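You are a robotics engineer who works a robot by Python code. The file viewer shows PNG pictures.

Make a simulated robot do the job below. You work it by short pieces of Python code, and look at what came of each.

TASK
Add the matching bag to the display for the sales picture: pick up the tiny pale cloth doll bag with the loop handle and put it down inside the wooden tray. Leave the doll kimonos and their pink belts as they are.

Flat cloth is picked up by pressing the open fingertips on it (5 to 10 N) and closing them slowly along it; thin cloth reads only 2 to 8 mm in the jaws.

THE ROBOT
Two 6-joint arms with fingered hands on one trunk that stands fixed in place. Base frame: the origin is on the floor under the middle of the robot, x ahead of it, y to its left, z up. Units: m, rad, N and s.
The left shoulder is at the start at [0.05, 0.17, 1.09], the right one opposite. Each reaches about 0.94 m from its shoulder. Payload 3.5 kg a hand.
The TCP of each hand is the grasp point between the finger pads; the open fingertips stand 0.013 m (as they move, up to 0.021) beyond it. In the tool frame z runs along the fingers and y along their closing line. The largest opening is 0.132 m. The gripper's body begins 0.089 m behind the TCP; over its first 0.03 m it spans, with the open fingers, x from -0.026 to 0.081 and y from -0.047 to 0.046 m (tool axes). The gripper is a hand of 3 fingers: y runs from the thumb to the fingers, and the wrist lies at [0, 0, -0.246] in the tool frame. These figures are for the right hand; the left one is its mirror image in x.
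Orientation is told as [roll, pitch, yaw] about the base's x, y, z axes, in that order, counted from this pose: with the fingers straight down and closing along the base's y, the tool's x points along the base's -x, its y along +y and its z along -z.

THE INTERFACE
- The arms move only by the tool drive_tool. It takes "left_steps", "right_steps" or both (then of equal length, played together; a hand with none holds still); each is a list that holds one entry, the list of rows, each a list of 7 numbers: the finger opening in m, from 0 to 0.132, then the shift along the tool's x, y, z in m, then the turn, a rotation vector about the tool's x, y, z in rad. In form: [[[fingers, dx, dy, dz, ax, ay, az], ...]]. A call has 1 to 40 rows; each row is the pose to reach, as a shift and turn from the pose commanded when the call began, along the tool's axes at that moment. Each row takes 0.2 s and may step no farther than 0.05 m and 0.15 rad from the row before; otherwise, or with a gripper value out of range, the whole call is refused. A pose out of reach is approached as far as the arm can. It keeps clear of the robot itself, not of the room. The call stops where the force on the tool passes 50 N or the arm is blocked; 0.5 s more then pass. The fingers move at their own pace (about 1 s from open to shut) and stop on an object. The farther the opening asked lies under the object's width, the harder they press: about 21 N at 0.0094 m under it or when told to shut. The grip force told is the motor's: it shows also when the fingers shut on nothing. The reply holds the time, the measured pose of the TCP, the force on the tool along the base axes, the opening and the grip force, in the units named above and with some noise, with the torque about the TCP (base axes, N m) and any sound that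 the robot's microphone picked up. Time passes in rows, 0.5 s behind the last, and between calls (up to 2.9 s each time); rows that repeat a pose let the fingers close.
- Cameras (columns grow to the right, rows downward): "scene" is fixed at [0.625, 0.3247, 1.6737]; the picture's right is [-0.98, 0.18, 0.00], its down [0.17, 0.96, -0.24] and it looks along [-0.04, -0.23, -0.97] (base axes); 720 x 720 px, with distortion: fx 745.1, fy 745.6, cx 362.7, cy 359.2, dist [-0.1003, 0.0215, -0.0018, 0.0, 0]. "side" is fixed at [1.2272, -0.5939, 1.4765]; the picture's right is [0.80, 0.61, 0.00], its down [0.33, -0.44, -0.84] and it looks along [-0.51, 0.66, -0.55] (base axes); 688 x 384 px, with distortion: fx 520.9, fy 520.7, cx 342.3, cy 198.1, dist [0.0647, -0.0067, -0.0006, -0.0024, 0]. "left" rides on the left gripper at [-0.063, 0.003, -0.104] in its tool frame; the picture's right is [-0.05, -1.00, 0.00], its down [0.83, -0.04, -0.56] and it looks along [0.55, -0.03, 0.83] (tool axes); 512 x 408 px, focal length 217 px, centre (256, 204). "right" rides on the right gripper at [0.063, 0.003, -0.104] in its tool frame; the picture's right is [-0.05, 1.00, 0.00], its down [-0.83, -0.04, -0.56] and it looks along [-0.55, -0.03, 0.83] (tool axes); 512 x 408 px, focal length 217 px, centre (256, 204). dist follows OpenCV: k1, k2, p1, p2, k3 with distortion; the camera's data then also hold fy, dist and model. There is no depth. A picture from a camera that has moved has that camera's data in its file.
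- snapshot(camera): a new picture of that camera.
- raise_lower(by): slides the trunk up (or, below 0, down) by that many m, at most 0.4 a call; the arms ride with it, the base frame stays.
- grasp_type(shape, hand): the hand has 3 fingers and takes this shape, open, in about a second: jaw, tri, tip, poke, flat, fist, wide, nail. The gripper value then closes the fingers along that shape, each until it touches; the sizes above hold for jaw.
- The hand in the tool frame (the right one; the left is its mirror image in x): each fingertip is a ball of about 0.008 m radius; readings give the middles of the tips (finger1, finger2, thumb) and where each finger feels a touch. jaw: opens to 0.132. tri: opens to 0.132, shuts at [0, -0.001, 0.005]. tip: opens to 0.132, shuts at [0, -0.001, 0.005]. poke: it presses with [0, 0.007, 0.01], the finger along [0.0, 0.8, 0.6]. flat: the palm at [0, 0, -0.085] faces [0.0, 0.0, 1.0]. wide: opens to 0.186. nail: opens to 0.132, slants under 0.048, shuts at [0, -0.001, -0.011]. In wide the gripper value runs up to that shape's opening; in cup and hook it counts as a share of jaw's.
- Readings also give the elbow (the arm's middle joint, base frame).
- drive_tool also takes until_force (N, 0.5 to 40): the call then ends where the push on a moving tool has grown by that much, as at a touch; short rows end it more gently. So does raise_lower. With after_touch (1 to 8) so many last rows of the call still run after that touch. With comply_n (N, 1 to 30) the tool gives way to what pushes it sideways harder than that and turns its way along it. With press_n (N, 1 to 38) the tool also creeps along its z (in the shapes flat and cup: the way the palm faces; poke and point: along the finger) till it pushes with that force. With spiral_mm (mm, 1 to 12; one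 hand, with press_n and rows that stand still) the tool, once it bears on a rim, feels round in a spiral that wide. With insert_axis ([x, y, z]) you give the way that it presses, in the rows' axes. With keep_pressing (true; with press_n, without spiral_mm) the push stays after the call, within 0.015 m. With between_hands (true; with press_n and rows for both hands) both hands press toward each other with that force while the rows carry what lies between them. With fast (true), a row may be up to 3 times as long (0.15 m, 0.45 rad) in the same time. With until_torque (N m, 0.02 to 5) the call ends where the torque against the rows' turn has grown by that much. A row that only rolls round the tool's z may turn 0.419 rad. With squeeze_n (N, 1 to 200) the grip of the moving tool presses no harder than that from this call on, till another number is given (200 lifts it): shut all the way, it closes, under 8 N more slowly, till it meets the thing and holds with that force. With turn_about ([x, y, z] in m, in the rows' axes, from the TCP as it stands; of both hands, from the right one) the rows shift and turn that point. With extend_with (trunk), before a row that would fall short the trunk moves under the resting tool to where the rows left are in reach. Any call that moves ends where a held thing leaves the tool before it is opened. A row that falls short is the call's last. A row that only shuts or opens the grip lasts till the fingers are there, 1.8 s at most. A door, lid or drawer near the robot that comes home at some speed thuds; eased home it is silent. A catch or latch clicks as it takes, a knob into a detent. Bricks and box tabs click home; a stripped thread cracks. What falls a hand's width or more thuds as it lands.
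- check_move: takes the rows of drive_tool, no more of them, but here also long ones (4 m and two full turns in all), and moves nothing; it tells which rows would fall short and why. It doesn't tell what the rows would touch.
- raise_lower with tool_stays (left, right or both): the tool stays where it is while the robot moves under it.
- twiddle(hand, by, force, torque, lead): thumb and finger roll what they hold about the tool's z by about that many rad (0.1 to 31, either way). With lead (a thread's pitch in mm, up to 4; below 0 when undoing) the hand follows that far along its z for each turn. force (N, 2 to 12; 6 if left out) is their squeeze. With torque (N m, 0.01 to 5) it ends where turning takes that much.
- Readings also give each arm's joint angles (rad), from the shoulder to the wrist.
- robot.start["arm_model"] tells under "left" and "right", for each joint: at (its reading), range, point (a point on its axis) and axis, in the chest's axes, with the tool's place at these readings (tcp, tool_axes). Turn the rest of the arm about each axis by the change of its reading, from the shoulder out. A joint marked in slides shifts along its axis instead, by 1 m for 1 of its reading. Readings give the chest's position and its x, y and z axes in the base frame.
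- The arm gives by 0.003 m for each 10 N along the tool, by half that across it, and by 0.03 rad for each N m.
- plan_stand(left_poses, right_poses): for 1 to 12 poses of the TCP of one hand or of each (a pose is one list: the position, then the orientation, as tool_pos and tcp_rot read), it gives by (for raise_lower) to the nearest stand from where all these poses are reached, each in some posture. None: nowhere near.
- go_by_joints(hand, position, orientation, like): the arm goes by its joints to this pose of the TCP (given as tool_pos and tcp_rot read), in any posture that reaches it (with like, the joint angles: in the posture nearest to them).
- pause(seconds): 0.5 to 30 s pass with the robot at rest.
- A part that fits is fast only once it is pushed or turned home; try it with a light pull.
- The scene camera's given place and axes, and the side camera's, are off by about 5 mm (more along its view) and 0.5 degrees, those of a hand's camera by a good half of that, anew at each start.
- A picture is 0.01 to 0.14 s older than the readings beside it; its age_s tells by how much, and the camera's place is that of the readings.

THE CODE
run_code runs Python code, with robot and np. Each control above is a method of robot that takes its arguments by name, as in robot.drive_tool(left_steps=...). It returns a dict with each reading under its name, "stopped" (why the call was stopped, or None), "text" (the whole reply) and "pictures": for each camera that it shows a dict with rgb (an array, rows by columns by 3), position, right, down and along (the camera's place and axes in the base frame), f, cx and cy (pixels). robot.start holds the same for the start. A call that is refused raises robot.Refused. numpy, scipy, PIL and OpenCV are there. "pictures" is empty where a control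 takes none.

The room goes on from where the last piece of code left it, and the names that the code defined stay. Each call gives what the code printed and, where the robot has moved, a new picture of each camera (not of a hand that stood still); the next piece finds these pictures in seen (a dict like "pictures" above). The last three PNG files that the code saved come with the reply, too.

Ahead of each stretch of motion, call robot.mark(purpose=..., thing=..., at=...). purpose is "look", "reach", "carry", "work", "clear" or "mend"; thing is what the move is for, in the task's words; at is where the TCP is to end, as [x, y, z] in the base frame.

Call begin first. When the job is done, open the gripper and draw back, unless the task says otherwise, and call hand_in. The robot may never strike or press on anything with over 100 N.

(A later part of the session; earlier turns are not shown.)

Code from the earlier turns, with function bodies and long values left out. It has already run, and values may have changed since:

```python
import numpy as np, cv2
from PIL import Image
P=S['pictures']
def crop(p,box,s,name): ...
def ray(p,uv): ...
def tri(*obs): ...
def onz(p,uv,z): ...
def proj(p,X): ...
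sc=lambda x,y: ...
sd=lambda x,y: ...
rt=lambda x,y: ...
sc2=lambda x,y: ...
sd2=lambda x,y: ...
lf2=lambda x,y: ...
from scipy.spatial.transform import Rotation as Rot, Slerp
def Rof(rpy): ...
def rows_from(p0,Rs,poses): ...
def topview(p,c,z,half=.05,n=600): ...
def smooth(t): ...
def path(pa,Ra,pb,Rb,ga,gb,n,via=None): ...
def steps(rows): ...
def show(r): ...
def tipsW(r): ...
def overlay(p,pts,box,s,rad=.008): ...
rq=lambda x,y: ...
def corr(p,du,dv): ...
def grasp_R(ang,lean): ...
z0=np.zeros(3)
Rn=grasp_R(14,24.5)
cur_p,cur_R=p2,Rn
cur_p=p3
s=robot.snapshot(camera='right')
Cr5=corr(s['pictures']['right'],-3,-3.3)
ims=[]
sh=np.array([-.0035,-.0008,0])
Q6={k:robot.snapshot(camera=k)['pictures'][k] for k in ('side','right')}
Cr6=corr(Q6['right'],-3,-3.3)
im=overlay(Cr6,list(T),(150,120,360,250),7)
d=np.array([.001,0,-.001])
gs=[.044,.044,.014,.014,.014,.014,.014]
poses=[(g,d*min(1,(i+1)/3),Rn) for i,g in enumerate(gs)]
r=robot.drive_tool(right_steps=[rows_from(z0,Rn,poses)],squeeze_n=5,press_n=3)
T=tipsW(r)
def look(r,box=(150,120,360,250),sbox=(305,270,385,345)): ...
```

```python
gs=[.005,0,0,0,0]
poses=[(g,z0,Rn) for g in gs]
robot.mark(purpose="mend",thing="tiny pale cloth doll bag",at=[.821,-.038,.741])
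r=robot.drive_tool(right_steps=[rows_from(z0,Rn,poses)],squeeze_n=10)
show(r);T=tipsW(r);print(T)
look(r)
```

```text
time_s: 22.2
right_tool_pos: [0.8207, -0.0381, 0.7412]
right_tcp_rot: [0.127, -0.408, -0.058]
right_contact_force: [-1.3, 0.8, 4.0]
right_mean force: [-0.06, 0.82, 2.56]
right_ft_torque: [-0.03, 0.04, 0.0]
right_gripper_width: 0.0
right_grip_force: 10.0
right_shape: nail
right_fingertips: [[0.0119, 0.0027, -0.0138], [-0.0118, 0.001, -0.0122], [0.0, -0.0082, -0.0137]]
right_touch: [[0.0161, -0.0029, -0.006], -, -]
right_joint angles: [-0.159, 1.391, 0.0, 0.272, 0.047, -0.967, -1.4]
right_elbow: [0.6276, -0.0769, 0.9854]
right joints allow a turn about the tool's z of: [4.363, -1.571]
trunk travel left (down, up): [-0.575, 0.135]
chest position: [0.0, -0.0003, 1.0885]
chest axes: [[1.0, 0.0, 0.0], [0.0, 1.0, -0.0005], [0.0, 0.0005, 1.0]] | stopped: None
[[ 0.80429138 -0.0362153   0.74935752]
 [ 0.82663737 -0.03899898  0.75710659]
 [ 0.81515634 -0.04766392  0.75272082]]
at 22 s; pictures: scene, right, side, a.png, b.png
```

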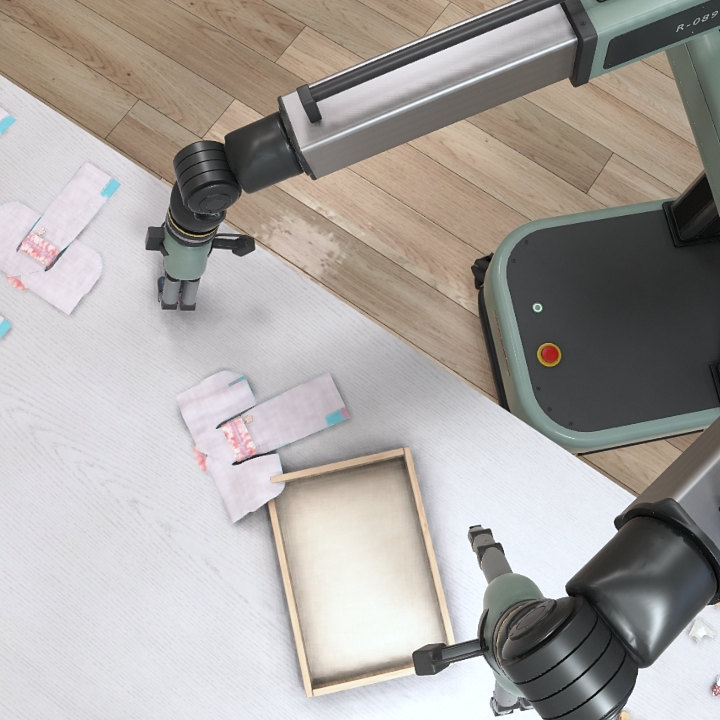

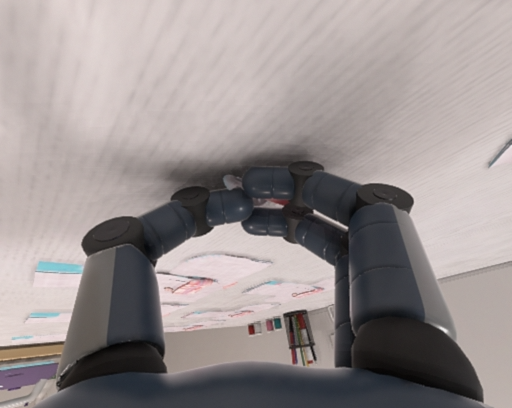

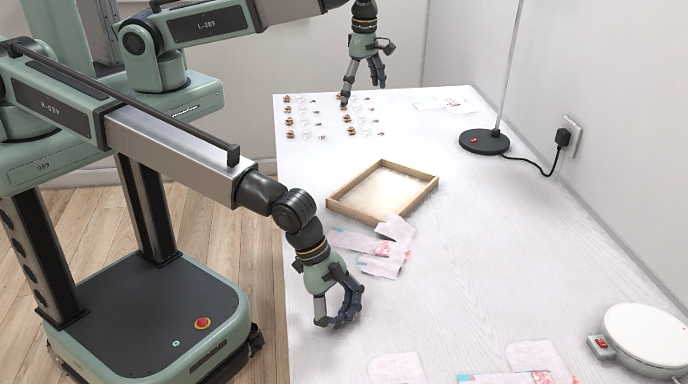

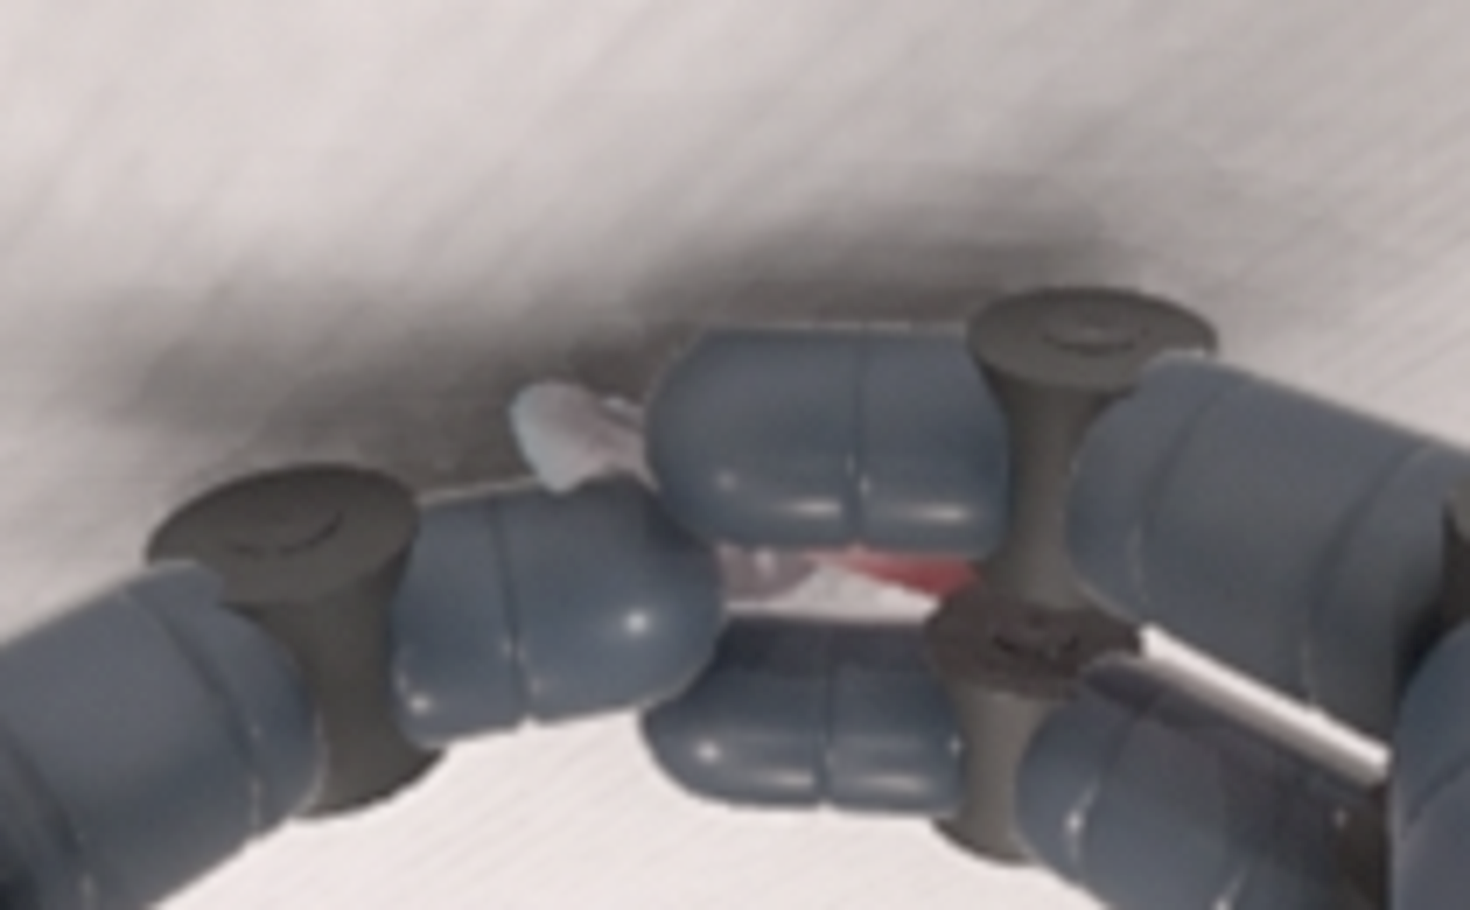

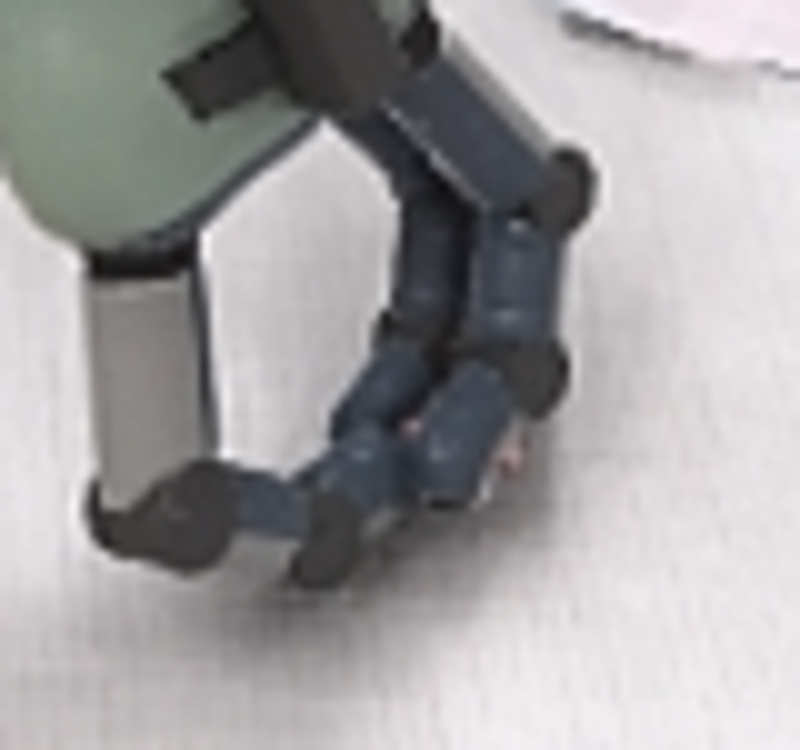

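```python
cur_p=np.array(r['right_tool_pos'])
hs=[.004,.011,.019,.027,.036,.046,.056,.064]
poses=[(0,np.array([-.15*max(0,h-.02),0,h]),Rn) for h in hs]
robot.mark(purpose="carry",thing="tiny pale cloth doll bag",at=list(map(float,cur_p+poses[-1][1])))
r=robot.drive_tool(right_steps=[rows_from(z0,Rn,poses)])
cur_p=cur_p+poses[-1][1]
show(r);T=tipsW(r);print(T)
look(r,box=(150,100,360,250),sbox=(295,250,385,345))
```

```text
time_s: 24.3
right_tool_pos: [0.8147, -0.0364, 0.8033]
right_tcp_rot: [0.126, -0.411, -0.057]
right_contact_force: [0.1, 1.0, 0.0]
right_ft_torque: [-0.01, -0.02, 0.01]
right_gripper_width: 0.0
right_grip_force: 4.2
right_shape: nail
right_fingertips: [[0.012, 0.0027, -0.0109], [-0.0126, 0.0014, -0.0125], [0.0005, -0.0084, -0.0129]]
right_joint angles: [-0.159, 1.48, 0.0, 0.257, 0.044, -1.054, -1.395]
right_elbow: [0.6195, -0.0792, 1.0397]
right joints allow a turn about the tool's z of: [4.363, -1.571]
trunk travel left (down, up): [-0.575, 0.135]
chest position: [0.0003, -0.0003, 1.0885]
chest axes: [[1.0, 0.0, -0.0003], [0.0, 1.0, -0.0004], [0.0003, 0.0004, 1.0]] | stopped: None
[[ 0.79934313 -0.03421275  0.80872978]
 [ 0.82120495 -0.03695341  0.81986349]
 [ 0.80899161 -0.04604497  0.81386451]]
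at 24 s; pictures: scene, right, side, a.png, b.png
```

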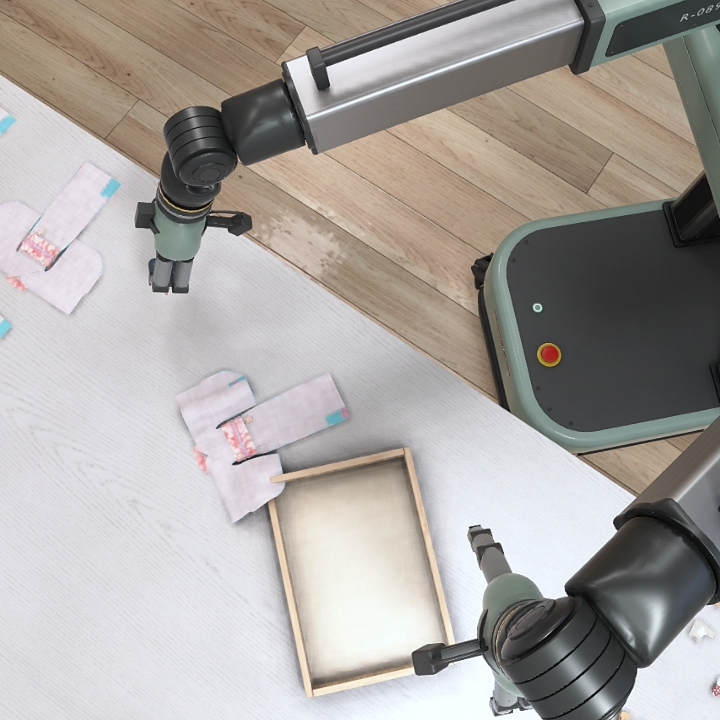

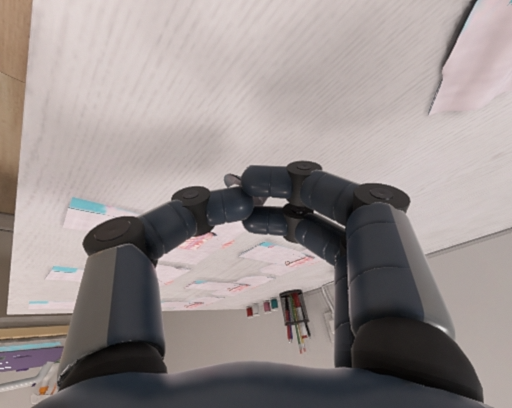

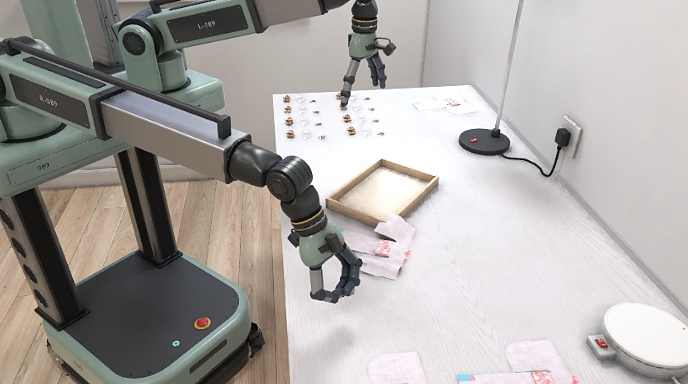

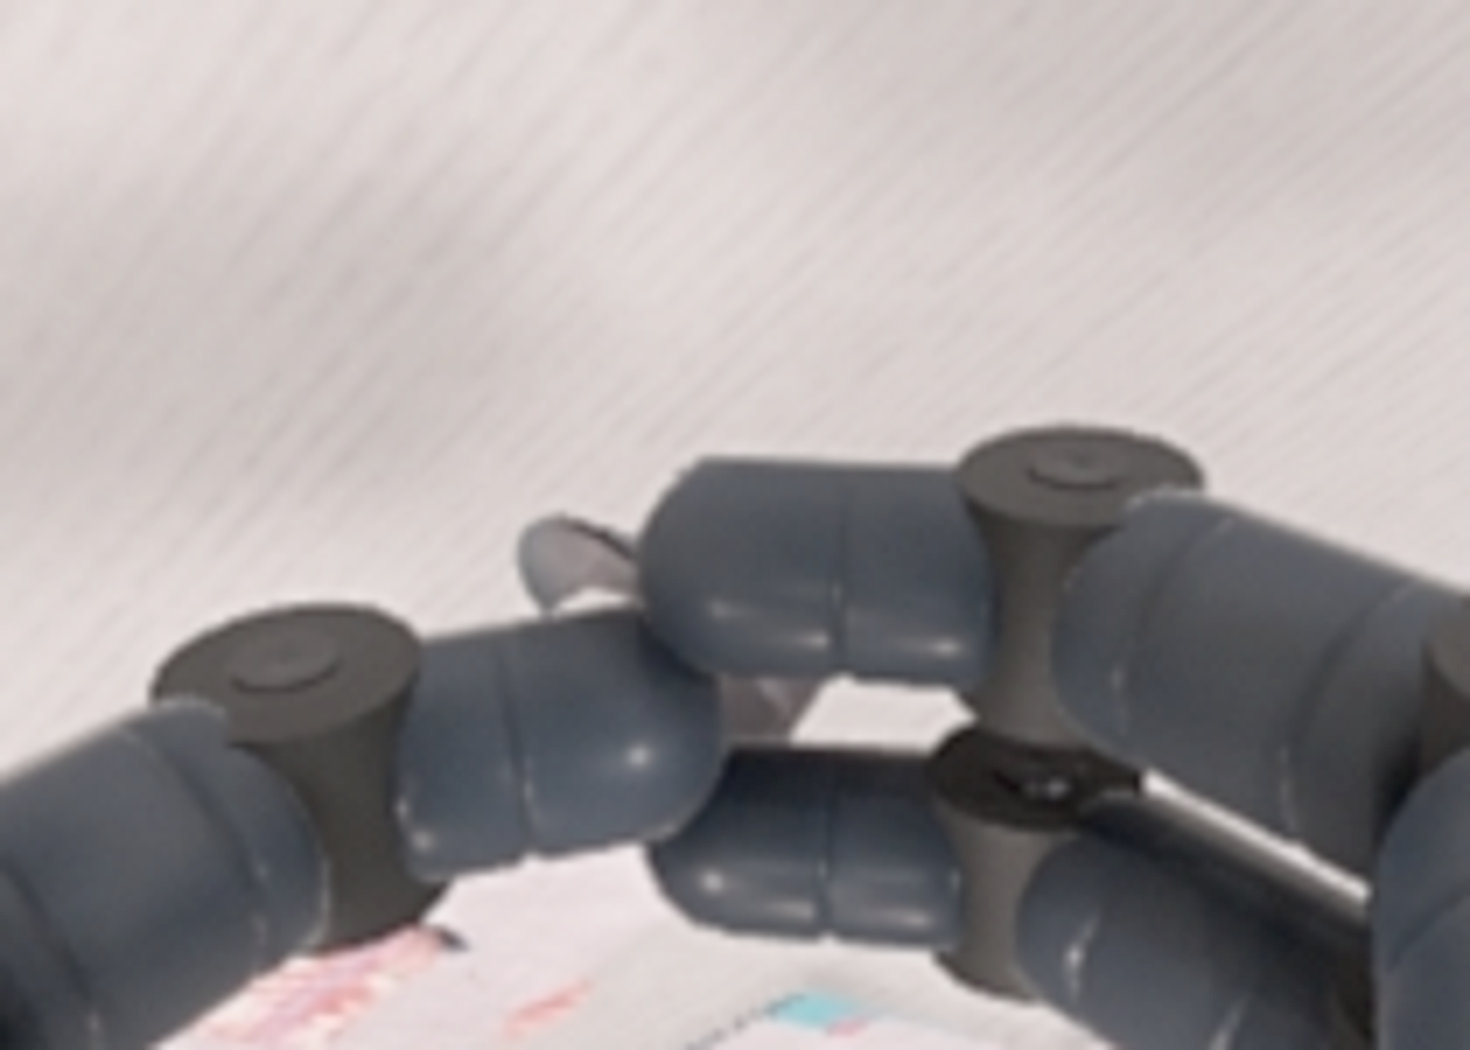

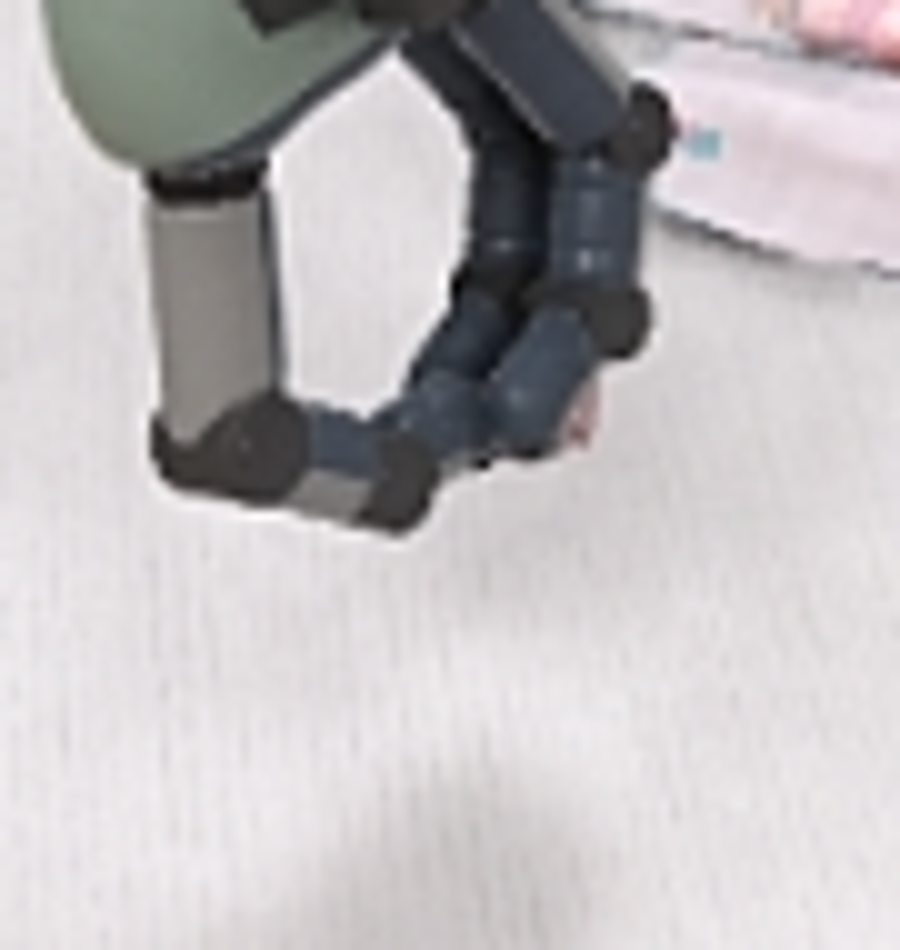

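```python
def bez(pts,s):
    pts=[np.array(p,float) for p in pts]
    while len(pts)>1: pts=[a+(b-a)*s for a,b in zip(pts,pts[1:])]
    return pts[0]
def arc(pts,Ra,Rb,g,n,turn_end=.85):
    ss=np.linspace(0,1,400);C=np.array([bez(pts,s) for s in ss]);L=np.r_[0,np.cumsum(np.linalg.norm(np.diff(C,axis=0),axis=1))];L/=L[-1]
    sl=Slerp([0,1],Rot.from_matrix([Ra,Rb]));out=[]
    for i in range(1,n+1):
        t=i/n;u=.2*t+.8*smooth(t)
        out.append((g,bez(pts,np.interp(u,L,ss)),sl(min(1,u/turn_end)).as_matrix()))
    return out
Rt=grasp_R(48,24.5)
pt=np.array([.641,.327,.766])
poses=arc([cur_p,[.79,.02,.86],[.66,.28,.87],[.641,.33,.87],pt],Rn,Rt,0,18)
for g,p,R in poses: print(p.round(3),(p+R@[.081,0,-.089]).round(3))
rows=rows_from(cur_p,Rn,poses);print(steps(rows))
c=robot.check_move(right_steps=[rows])['text'];print(c)
if c.startswith('every row'):
    robot.mark(purpose="carry",thing="tiny pale cloth doll bag",at=list(map(float,pt)))
    r=robot.drive_tool(right_steps=[rows]);cur_p,cur_R=pt,Rt
    show(r);print(tipsW(r))
    look(r,box=(150,100,360,250),sbox=(320,130,440,230))
```

```text
[ 0.811 -0.032  0.81 ] [ 0.702 -0.038  0.859]
[ 0.806 -0.02   0.817] [ 0.696 -0.028  0.866]
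[ 0.798 -0.003  0.825] [ 0.689 -0.015  0.874]
[0.788 0.018 0.832] [0.679 0.003 0.881]
[0.776 0.043 0.839] [0.668 0.023 0.888]
[0.763 0.071 0.845] [0.656 0.046 0.893]
[0.749 0.102 0.85 ] [0.643 0.071 0.898]
[0.733 0.133 0.853] [0.629 0.097 0.902]
[0.718 0.166 0.856] [0.616 0.124 0.905]
[0.702 0.199 0.857] [0.603 0.151 0.906]
[0.687 0.231 0.856] [0.59  0.178 0.905]
[0.672 0.261 0.852] [0.578 0.204 0.901]
[0.659 0.289 0.844] [0.568 0.227 0.893]
[0.649 0.311 0.829] [0.56  0.245 0.878]
[0.643 0.323 0.809] [0.555 0.257 0.857]
[0.642 0.326 0.789] [0.553 0.261 0.838]
[0.641 0.327 0.775] [0.552 0.262 0.823]
[0.641 0.327 0.766] [0.552 0.262 0.815]
(np.float64(0.036), np.float64(0.054))
every row is in reach
right fingertips at the last pose, as now bent (base frame): [[0.627, 0.32, 0.77], [0.647, 0.33, 0.78], [0.642, 0.316, 0.776]]
time_s: 28.5
right_tool_pos: [0.6418, 0.3276, 0.7657]
right_tcp_rot: [0.121, -0.412, 0.535]
right_contact_force: [0.2, 0.0, 0.0]
right_ft_torque: [-0.03, 0.0, 0.01]
right_gripper_width: 0.0
right_grip_force: 4.5
right_shape: nail
right_fingertips: [[0.012, 0.0027, -0.0109], [-0.0126, 0.0014, -0.0125], [0.0005, -0.0084, -0.0129]]
right_joint angles: [-0.677, 1.422, 0.0, 0.258, 0.077, -0.998, -1.482]
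right_elbow: [0.4961, 0.189, 1.0036]
right joints allow a turn about the tool's z of: [4.363, -1.396]
trunk travel left (down, up): [-0.575, 0.135]
chest position: [0.0002, 0.0001, 1.0885]
chest axes: [[1.0, 0.0, -0.0001], [0.0, 1.0, -0.0008], [0.0001, 0.0008, 1.0]] | stopped: None
[[0.62780515 0.32089213 0.7711082 ]
 [0.64746023 0.33081617 0.7822707 ]
 [0.64238896 0.31644604 0.77630482]]
at 28 s; pictures: scene, right, side, a.png, b.png
```

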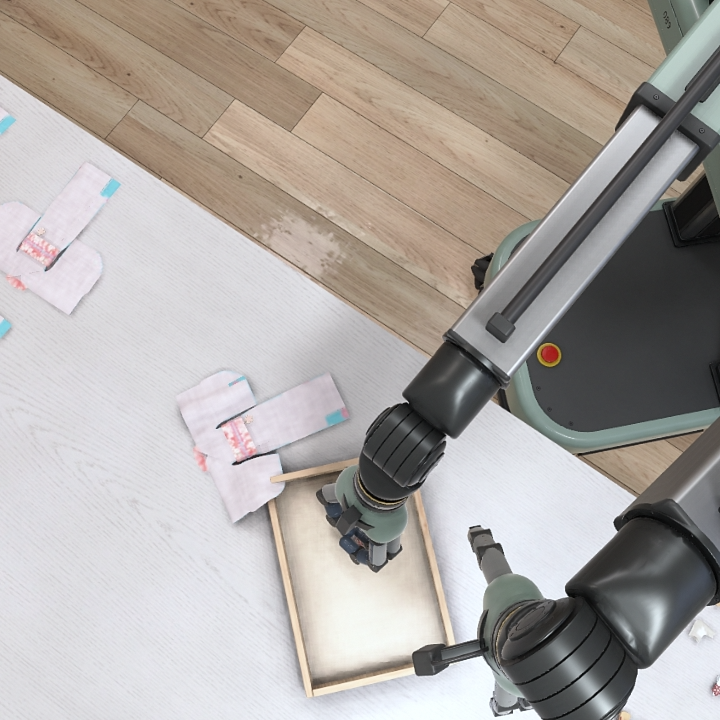

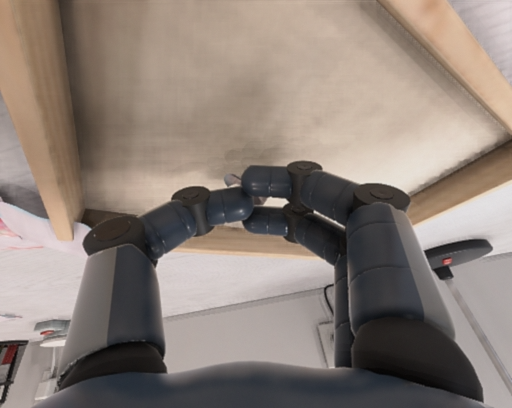

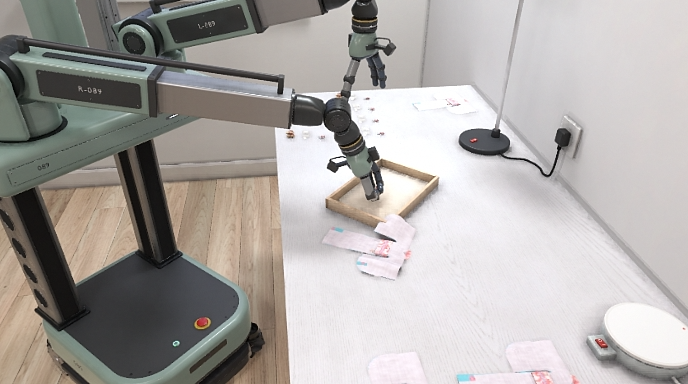

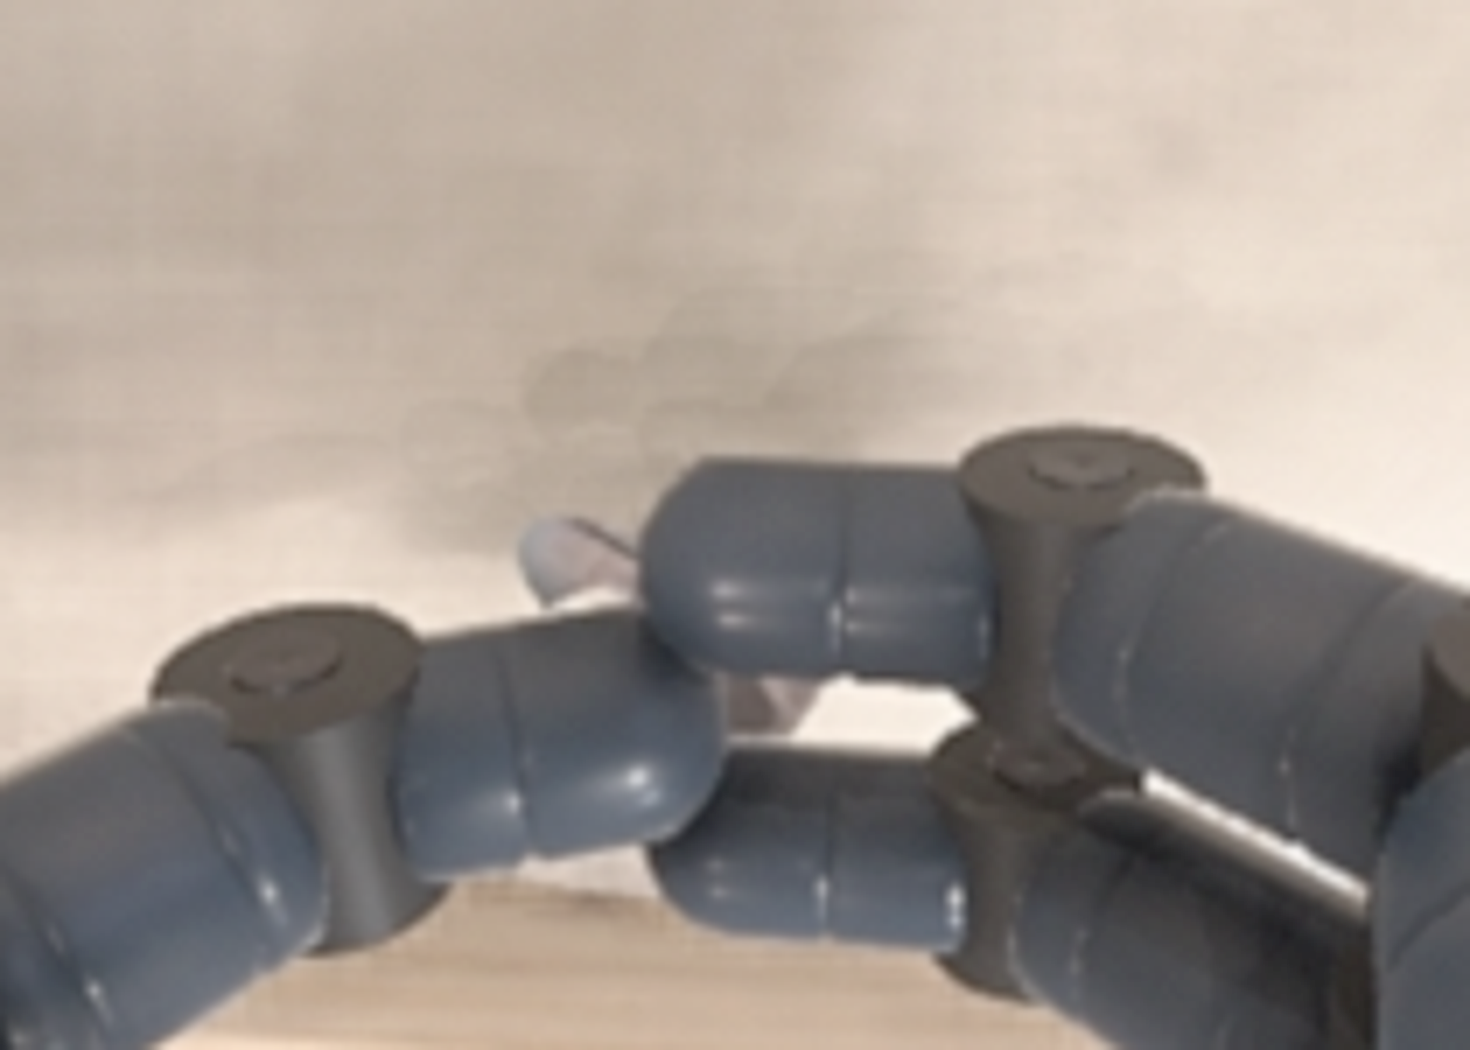

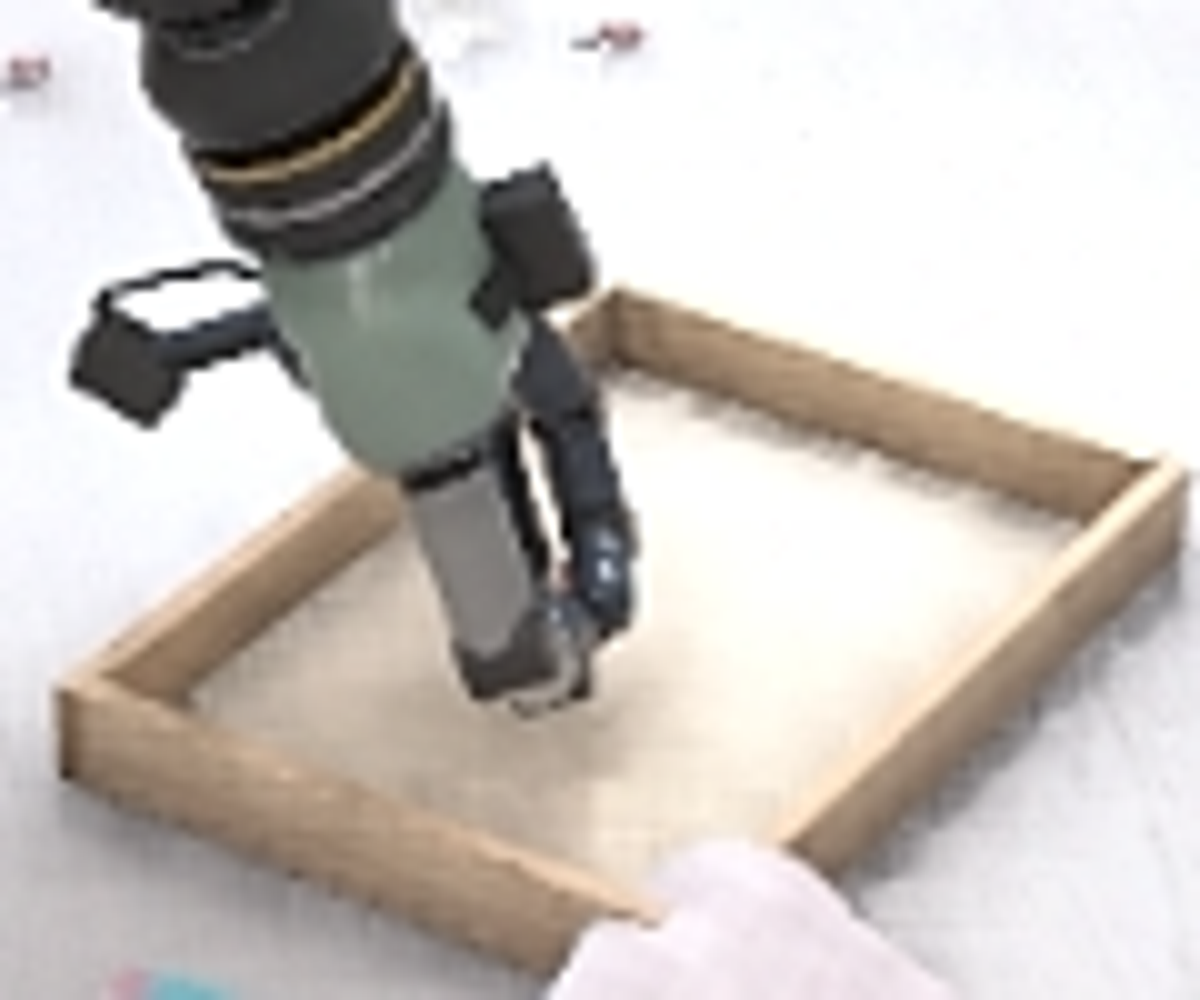

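```python
poses=[(0,np.array([0,0,-.003*i]),Rt) for i in range(1,10)]
robot.mark(purpose="carry",thing="tiny pale cloth doll bag",at=[.641,.327,.748])
r=robot.drive_tool(right_steps=[rows_from(z0,Rt,poses)],until_force=2)
show(r);print(tipsW(r))
```

```text
time_s: 30.6
right_tool_pos: [0.6408, 0.3273, 0.7475]
right_tcp_rot: [0.123, -0.409, 0.535]
right_contact_force: [-0.3, 0.1, 0.6]
right_ft_torque: [0.01, 0.0, -0.02]
right_gripper_width: 0.0
right_grip_force: 6.2
right_shape: nail
right_fingertips: [[0.0122, 0.0017, -0.0111], [-0.0126, 0.0014, -0.0125], [0.0005, -0.0084, -0.0129]]
right_touch: [[0.015, -0.0039, -0.0054], -, -]
right_joint angles: [-0.679, 1.396, 0.0, 0.26, 0.077, -0.974, -1.482]
right_elbow: [0.4966, 0.1897, 0.9912]
right joints allow a turn about the tool's z of: [4.363, -1.396]
trunk travel left (down, up): [-0.575, 0.135]
chest position: [0.0001, -0.0, 1.0884]
chest axes: [[1.0, 0.0, -0.0001], [0.0, 1.0, -0.0008], [0.0001, 0.0008, 1.0]]
stopped in row 8 (right hand): the force on the tool changed by as much as was asked; the commanded pose now lies on the row's line, as far along as the tool got | stopped: stopped in row 8 (right hand): the force on the tool changed by as much as was asked; the commanded pose now lies on the row's line, as far along as the tool got
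[[0.62716431 0.3195969  0.75294704]
 [0.64651588 0.33051991 0.76405086]
 [0.64143514 0.31614602 0.75810214]]
at 31 s; pictures: scene, right, side
```

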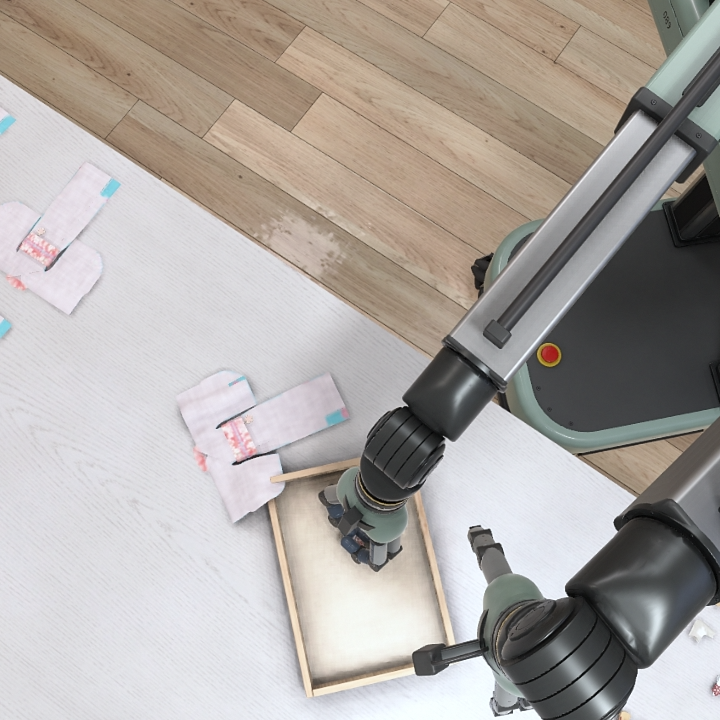

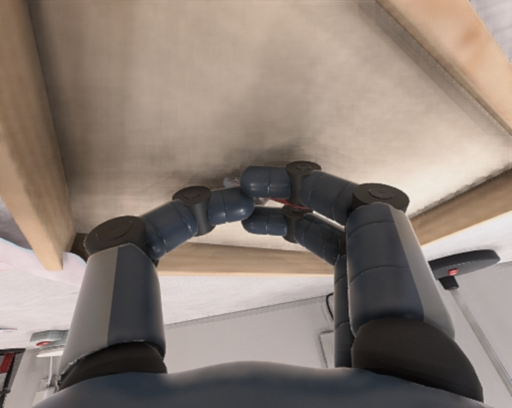

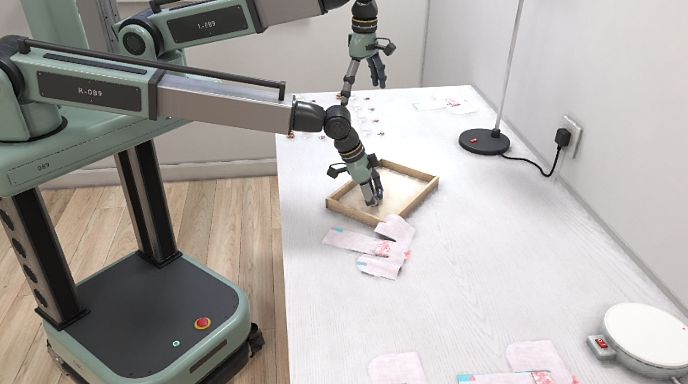

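```python
cur_p=np.array(r['right_tool_pos'])
pe=np.array([.635,.26,.89])
poses=[(.012,cur_p+[0,0,.001],Rt),(.028,cur_p+[0,0,.002],Rt),(.046,cur_p+[0,0,.004],Rt),(.046,cur_p+[0,0,.006],Rt),(.046,cur_p+[0,0,.012],Rt)]
a=cur_p+[0,0,.012]
for i,(g,p,R) in enumerate(arc([a,a+[0,0,.08],pe],Rt,Rt,.046,7)):
    poses.append((.046 if i<2 else .075,p,R))
rows=rows_from(cur_p,Rt,poses);print(steps(rows))
c=robot.check_move(right_steps=[rows])['text'];print(c)
if c.startswith('every row'):
    robot.mark(purpose="clear",thing="tiny pale cloth doll bag",at=list(map(float,pe)))
    r=robot.drive_tool(right_steps=[rows]);cur_p=pe
    show(r)
    F={k:robot.snapshot(camera=k)['pictures'][k] for k in ('scene','side','right')}
    crop(F['scene'],(160,350,480,710),3,'a.png');crop(F['side'],(300,140,460,300),6,'b.png');crop(F['right'],(160,20,380,200),5,'c.png')
```

```text
(np.float64(0.03), np.float64(0.0))
every row is in reach
right fingertips at the last pose, as now bent (base frame): [[0.622, 0.252, 0.895], [0.641, 0.262, 0.906], [0.637, 0.249, 0.901]]
time_s: 34.8
right_tool_pos: [0.6375, 0.2607, 0.891]
right_tcp_rot: [0.122, -0.411, 0.535]
right_contact_force: [0.3, 0.1, -0.8]
right_ft_torque: [0.03, -0.02, 0.02]
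right_gripper_width: 0.0753
right_grip_force: 0.1
right_shape: nail
right_fingertips: [[0.0116, 0.046, 0.0051], [-0.0118, 0.0441, 0.0054], [0.0007, -0.0469, 0.0037]]
right_joint angles: [-0.6, 1.611, 0.0, 0.208, 0.103, -1.194, -1.548]
right_elbow: [0.4859, 0.1265, 1.1116]
right joints allow a turn about the tool's z of: [4.538, -1.396]
trunk travel left (down, up): [-0.575, 0.135]
chest position: [0.0002, -0.0, 1.0885]
chest axes: [[1.0, 0.0, -0.0001], [0.0, 1.0, -0.0007], [0.0001, 0.0007, 1.0]] | stopped: None
at 35 s; pictures: scene, right, side, a.png, b.png, c.png
```

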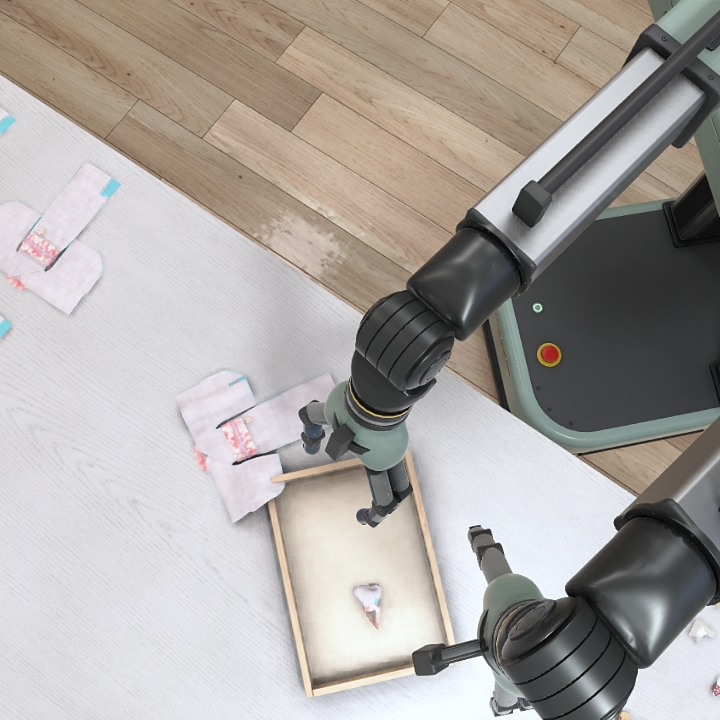

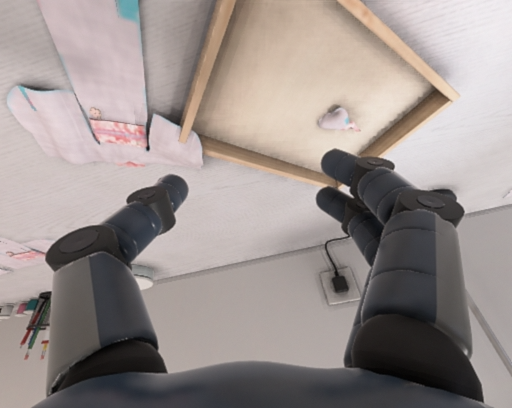

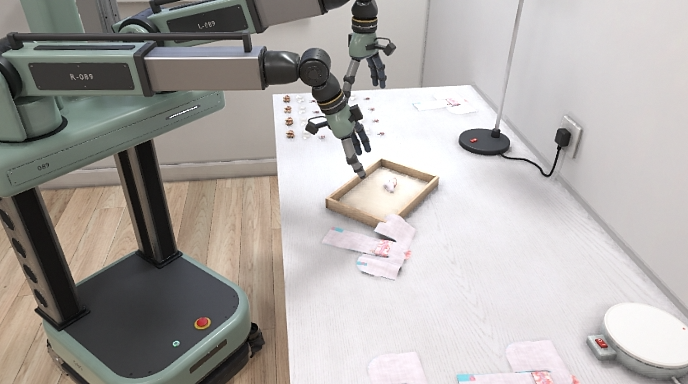

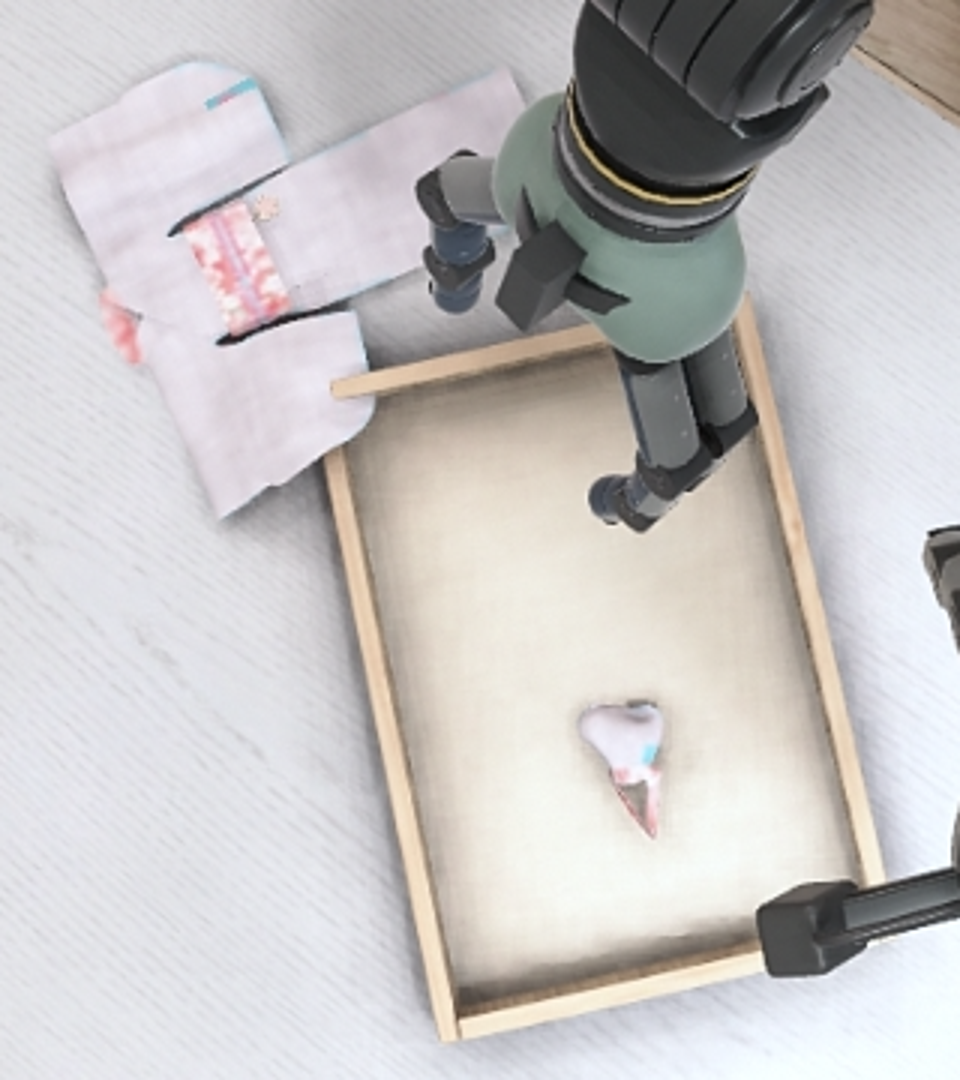

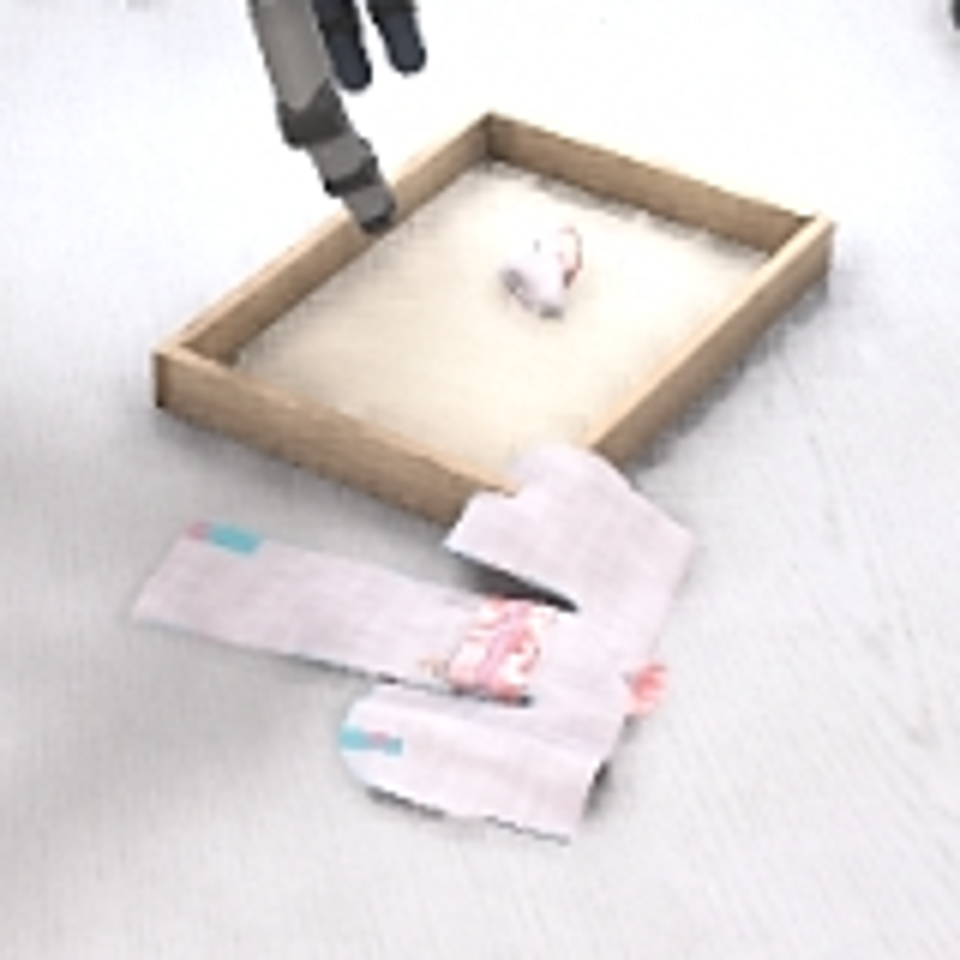

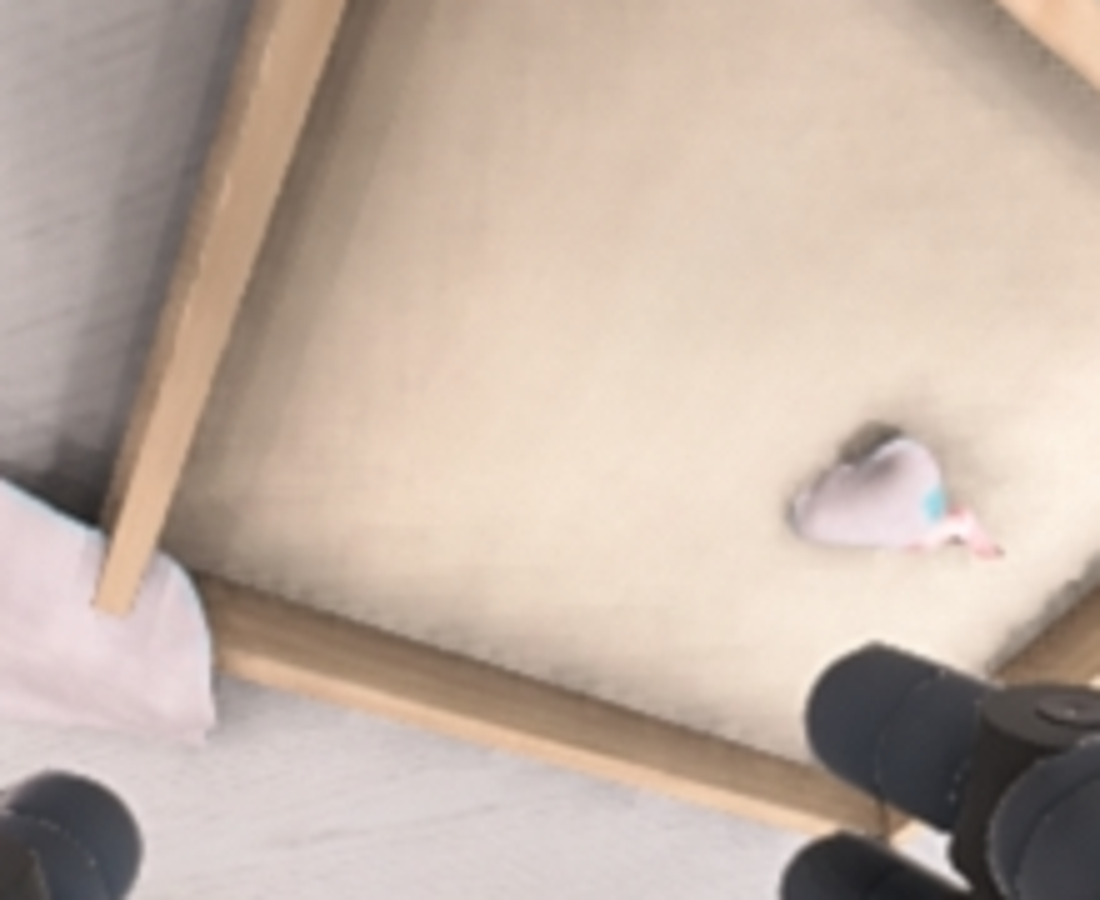

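```python
F2={k:robot.snapshot(camera=k)['pictures'][k] for k in ('scene','side','right')}
Cs,Cd,Cr=corr(F2['scene'],1.1,-2.7),corr(F2['side'],-2,-3.5),corr(F2['right'],-2.7,-3)
rc=lambda x,y:(160+x/5-.5,20+y/5-.5)
print('teal',tri((Cs,sc2(650,752)),(Cr,rc(935,503))))
print('tip',tri((Cs,sc2(654,835)),(Cr,rc(995,550))))
print('body',tri((Cs,sc2(620,730)),(Cr,rc(870,500)),(Cd,sd2(540,280))))
Image.fromarray(np.hstack([topview(k,(.63,.40),.75,half=.05,n=480) for k in (Cs,Cd,Cr)])).save('a.png')
d=np.abs(cv2.GaussianBlur(F2['scene']['rgb'],(0,0),1).astype(int)-cv2.GaussianBlur(P['scene']['rgb'],(0,0),1).astype(int)).max(2)
Image.fromarray(np.clip(d*5,0,255).astype(np.uint8)).save('b.png')
print(np.abs(F2['scene']['rgb'][575:640,345:395].astype(int)-F['scene']['rgb'][575:640,345:395]).mean())
```

```text
teal (array([0.6238, 0.401 , 0.7629]), [0.0002, 0.0002])
tip (array([0.6281, 0.433 , 0.7577]), [0.0001, 0.0001])
body (array([0.6347, 0.3932, 0.7519]), [0.0019, 0.0023, 0.0019])
0.808923076923077
at 35 s; pictures: a.png, b.png
```

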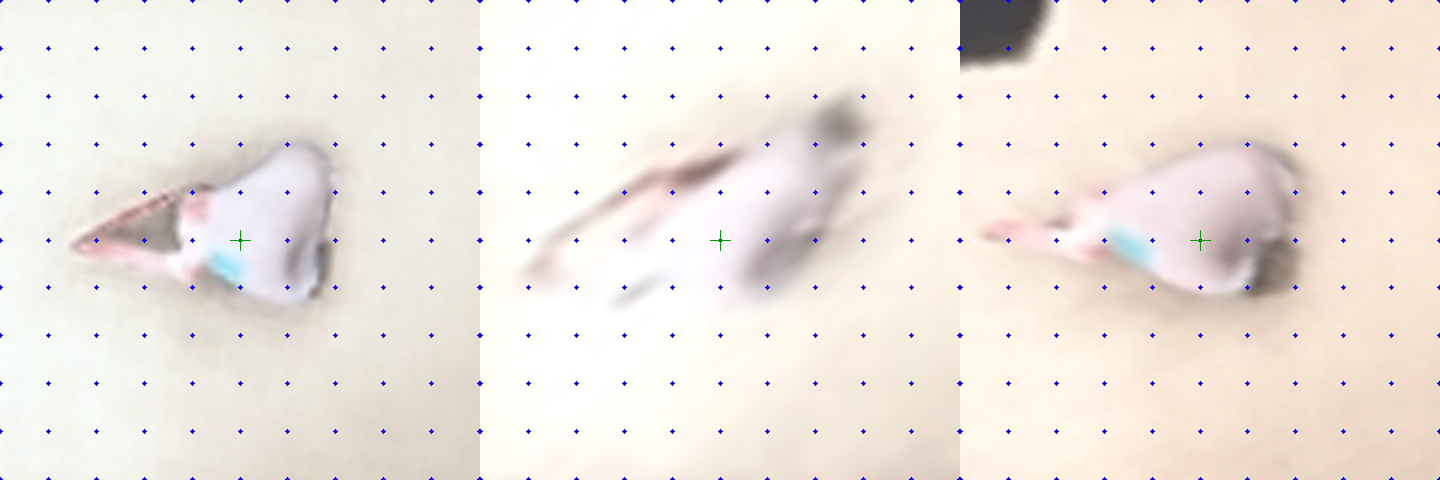

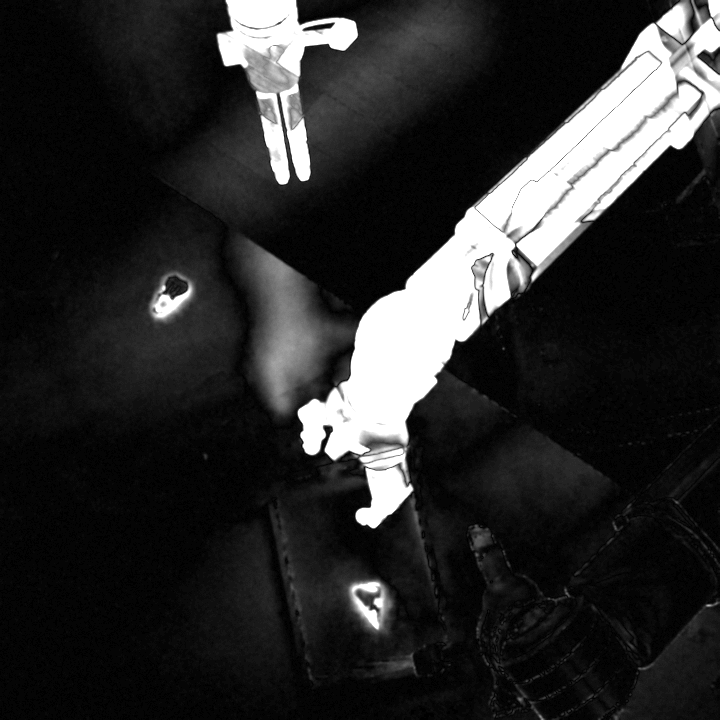

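Request:
hand_in()

```text
Handed in.
```

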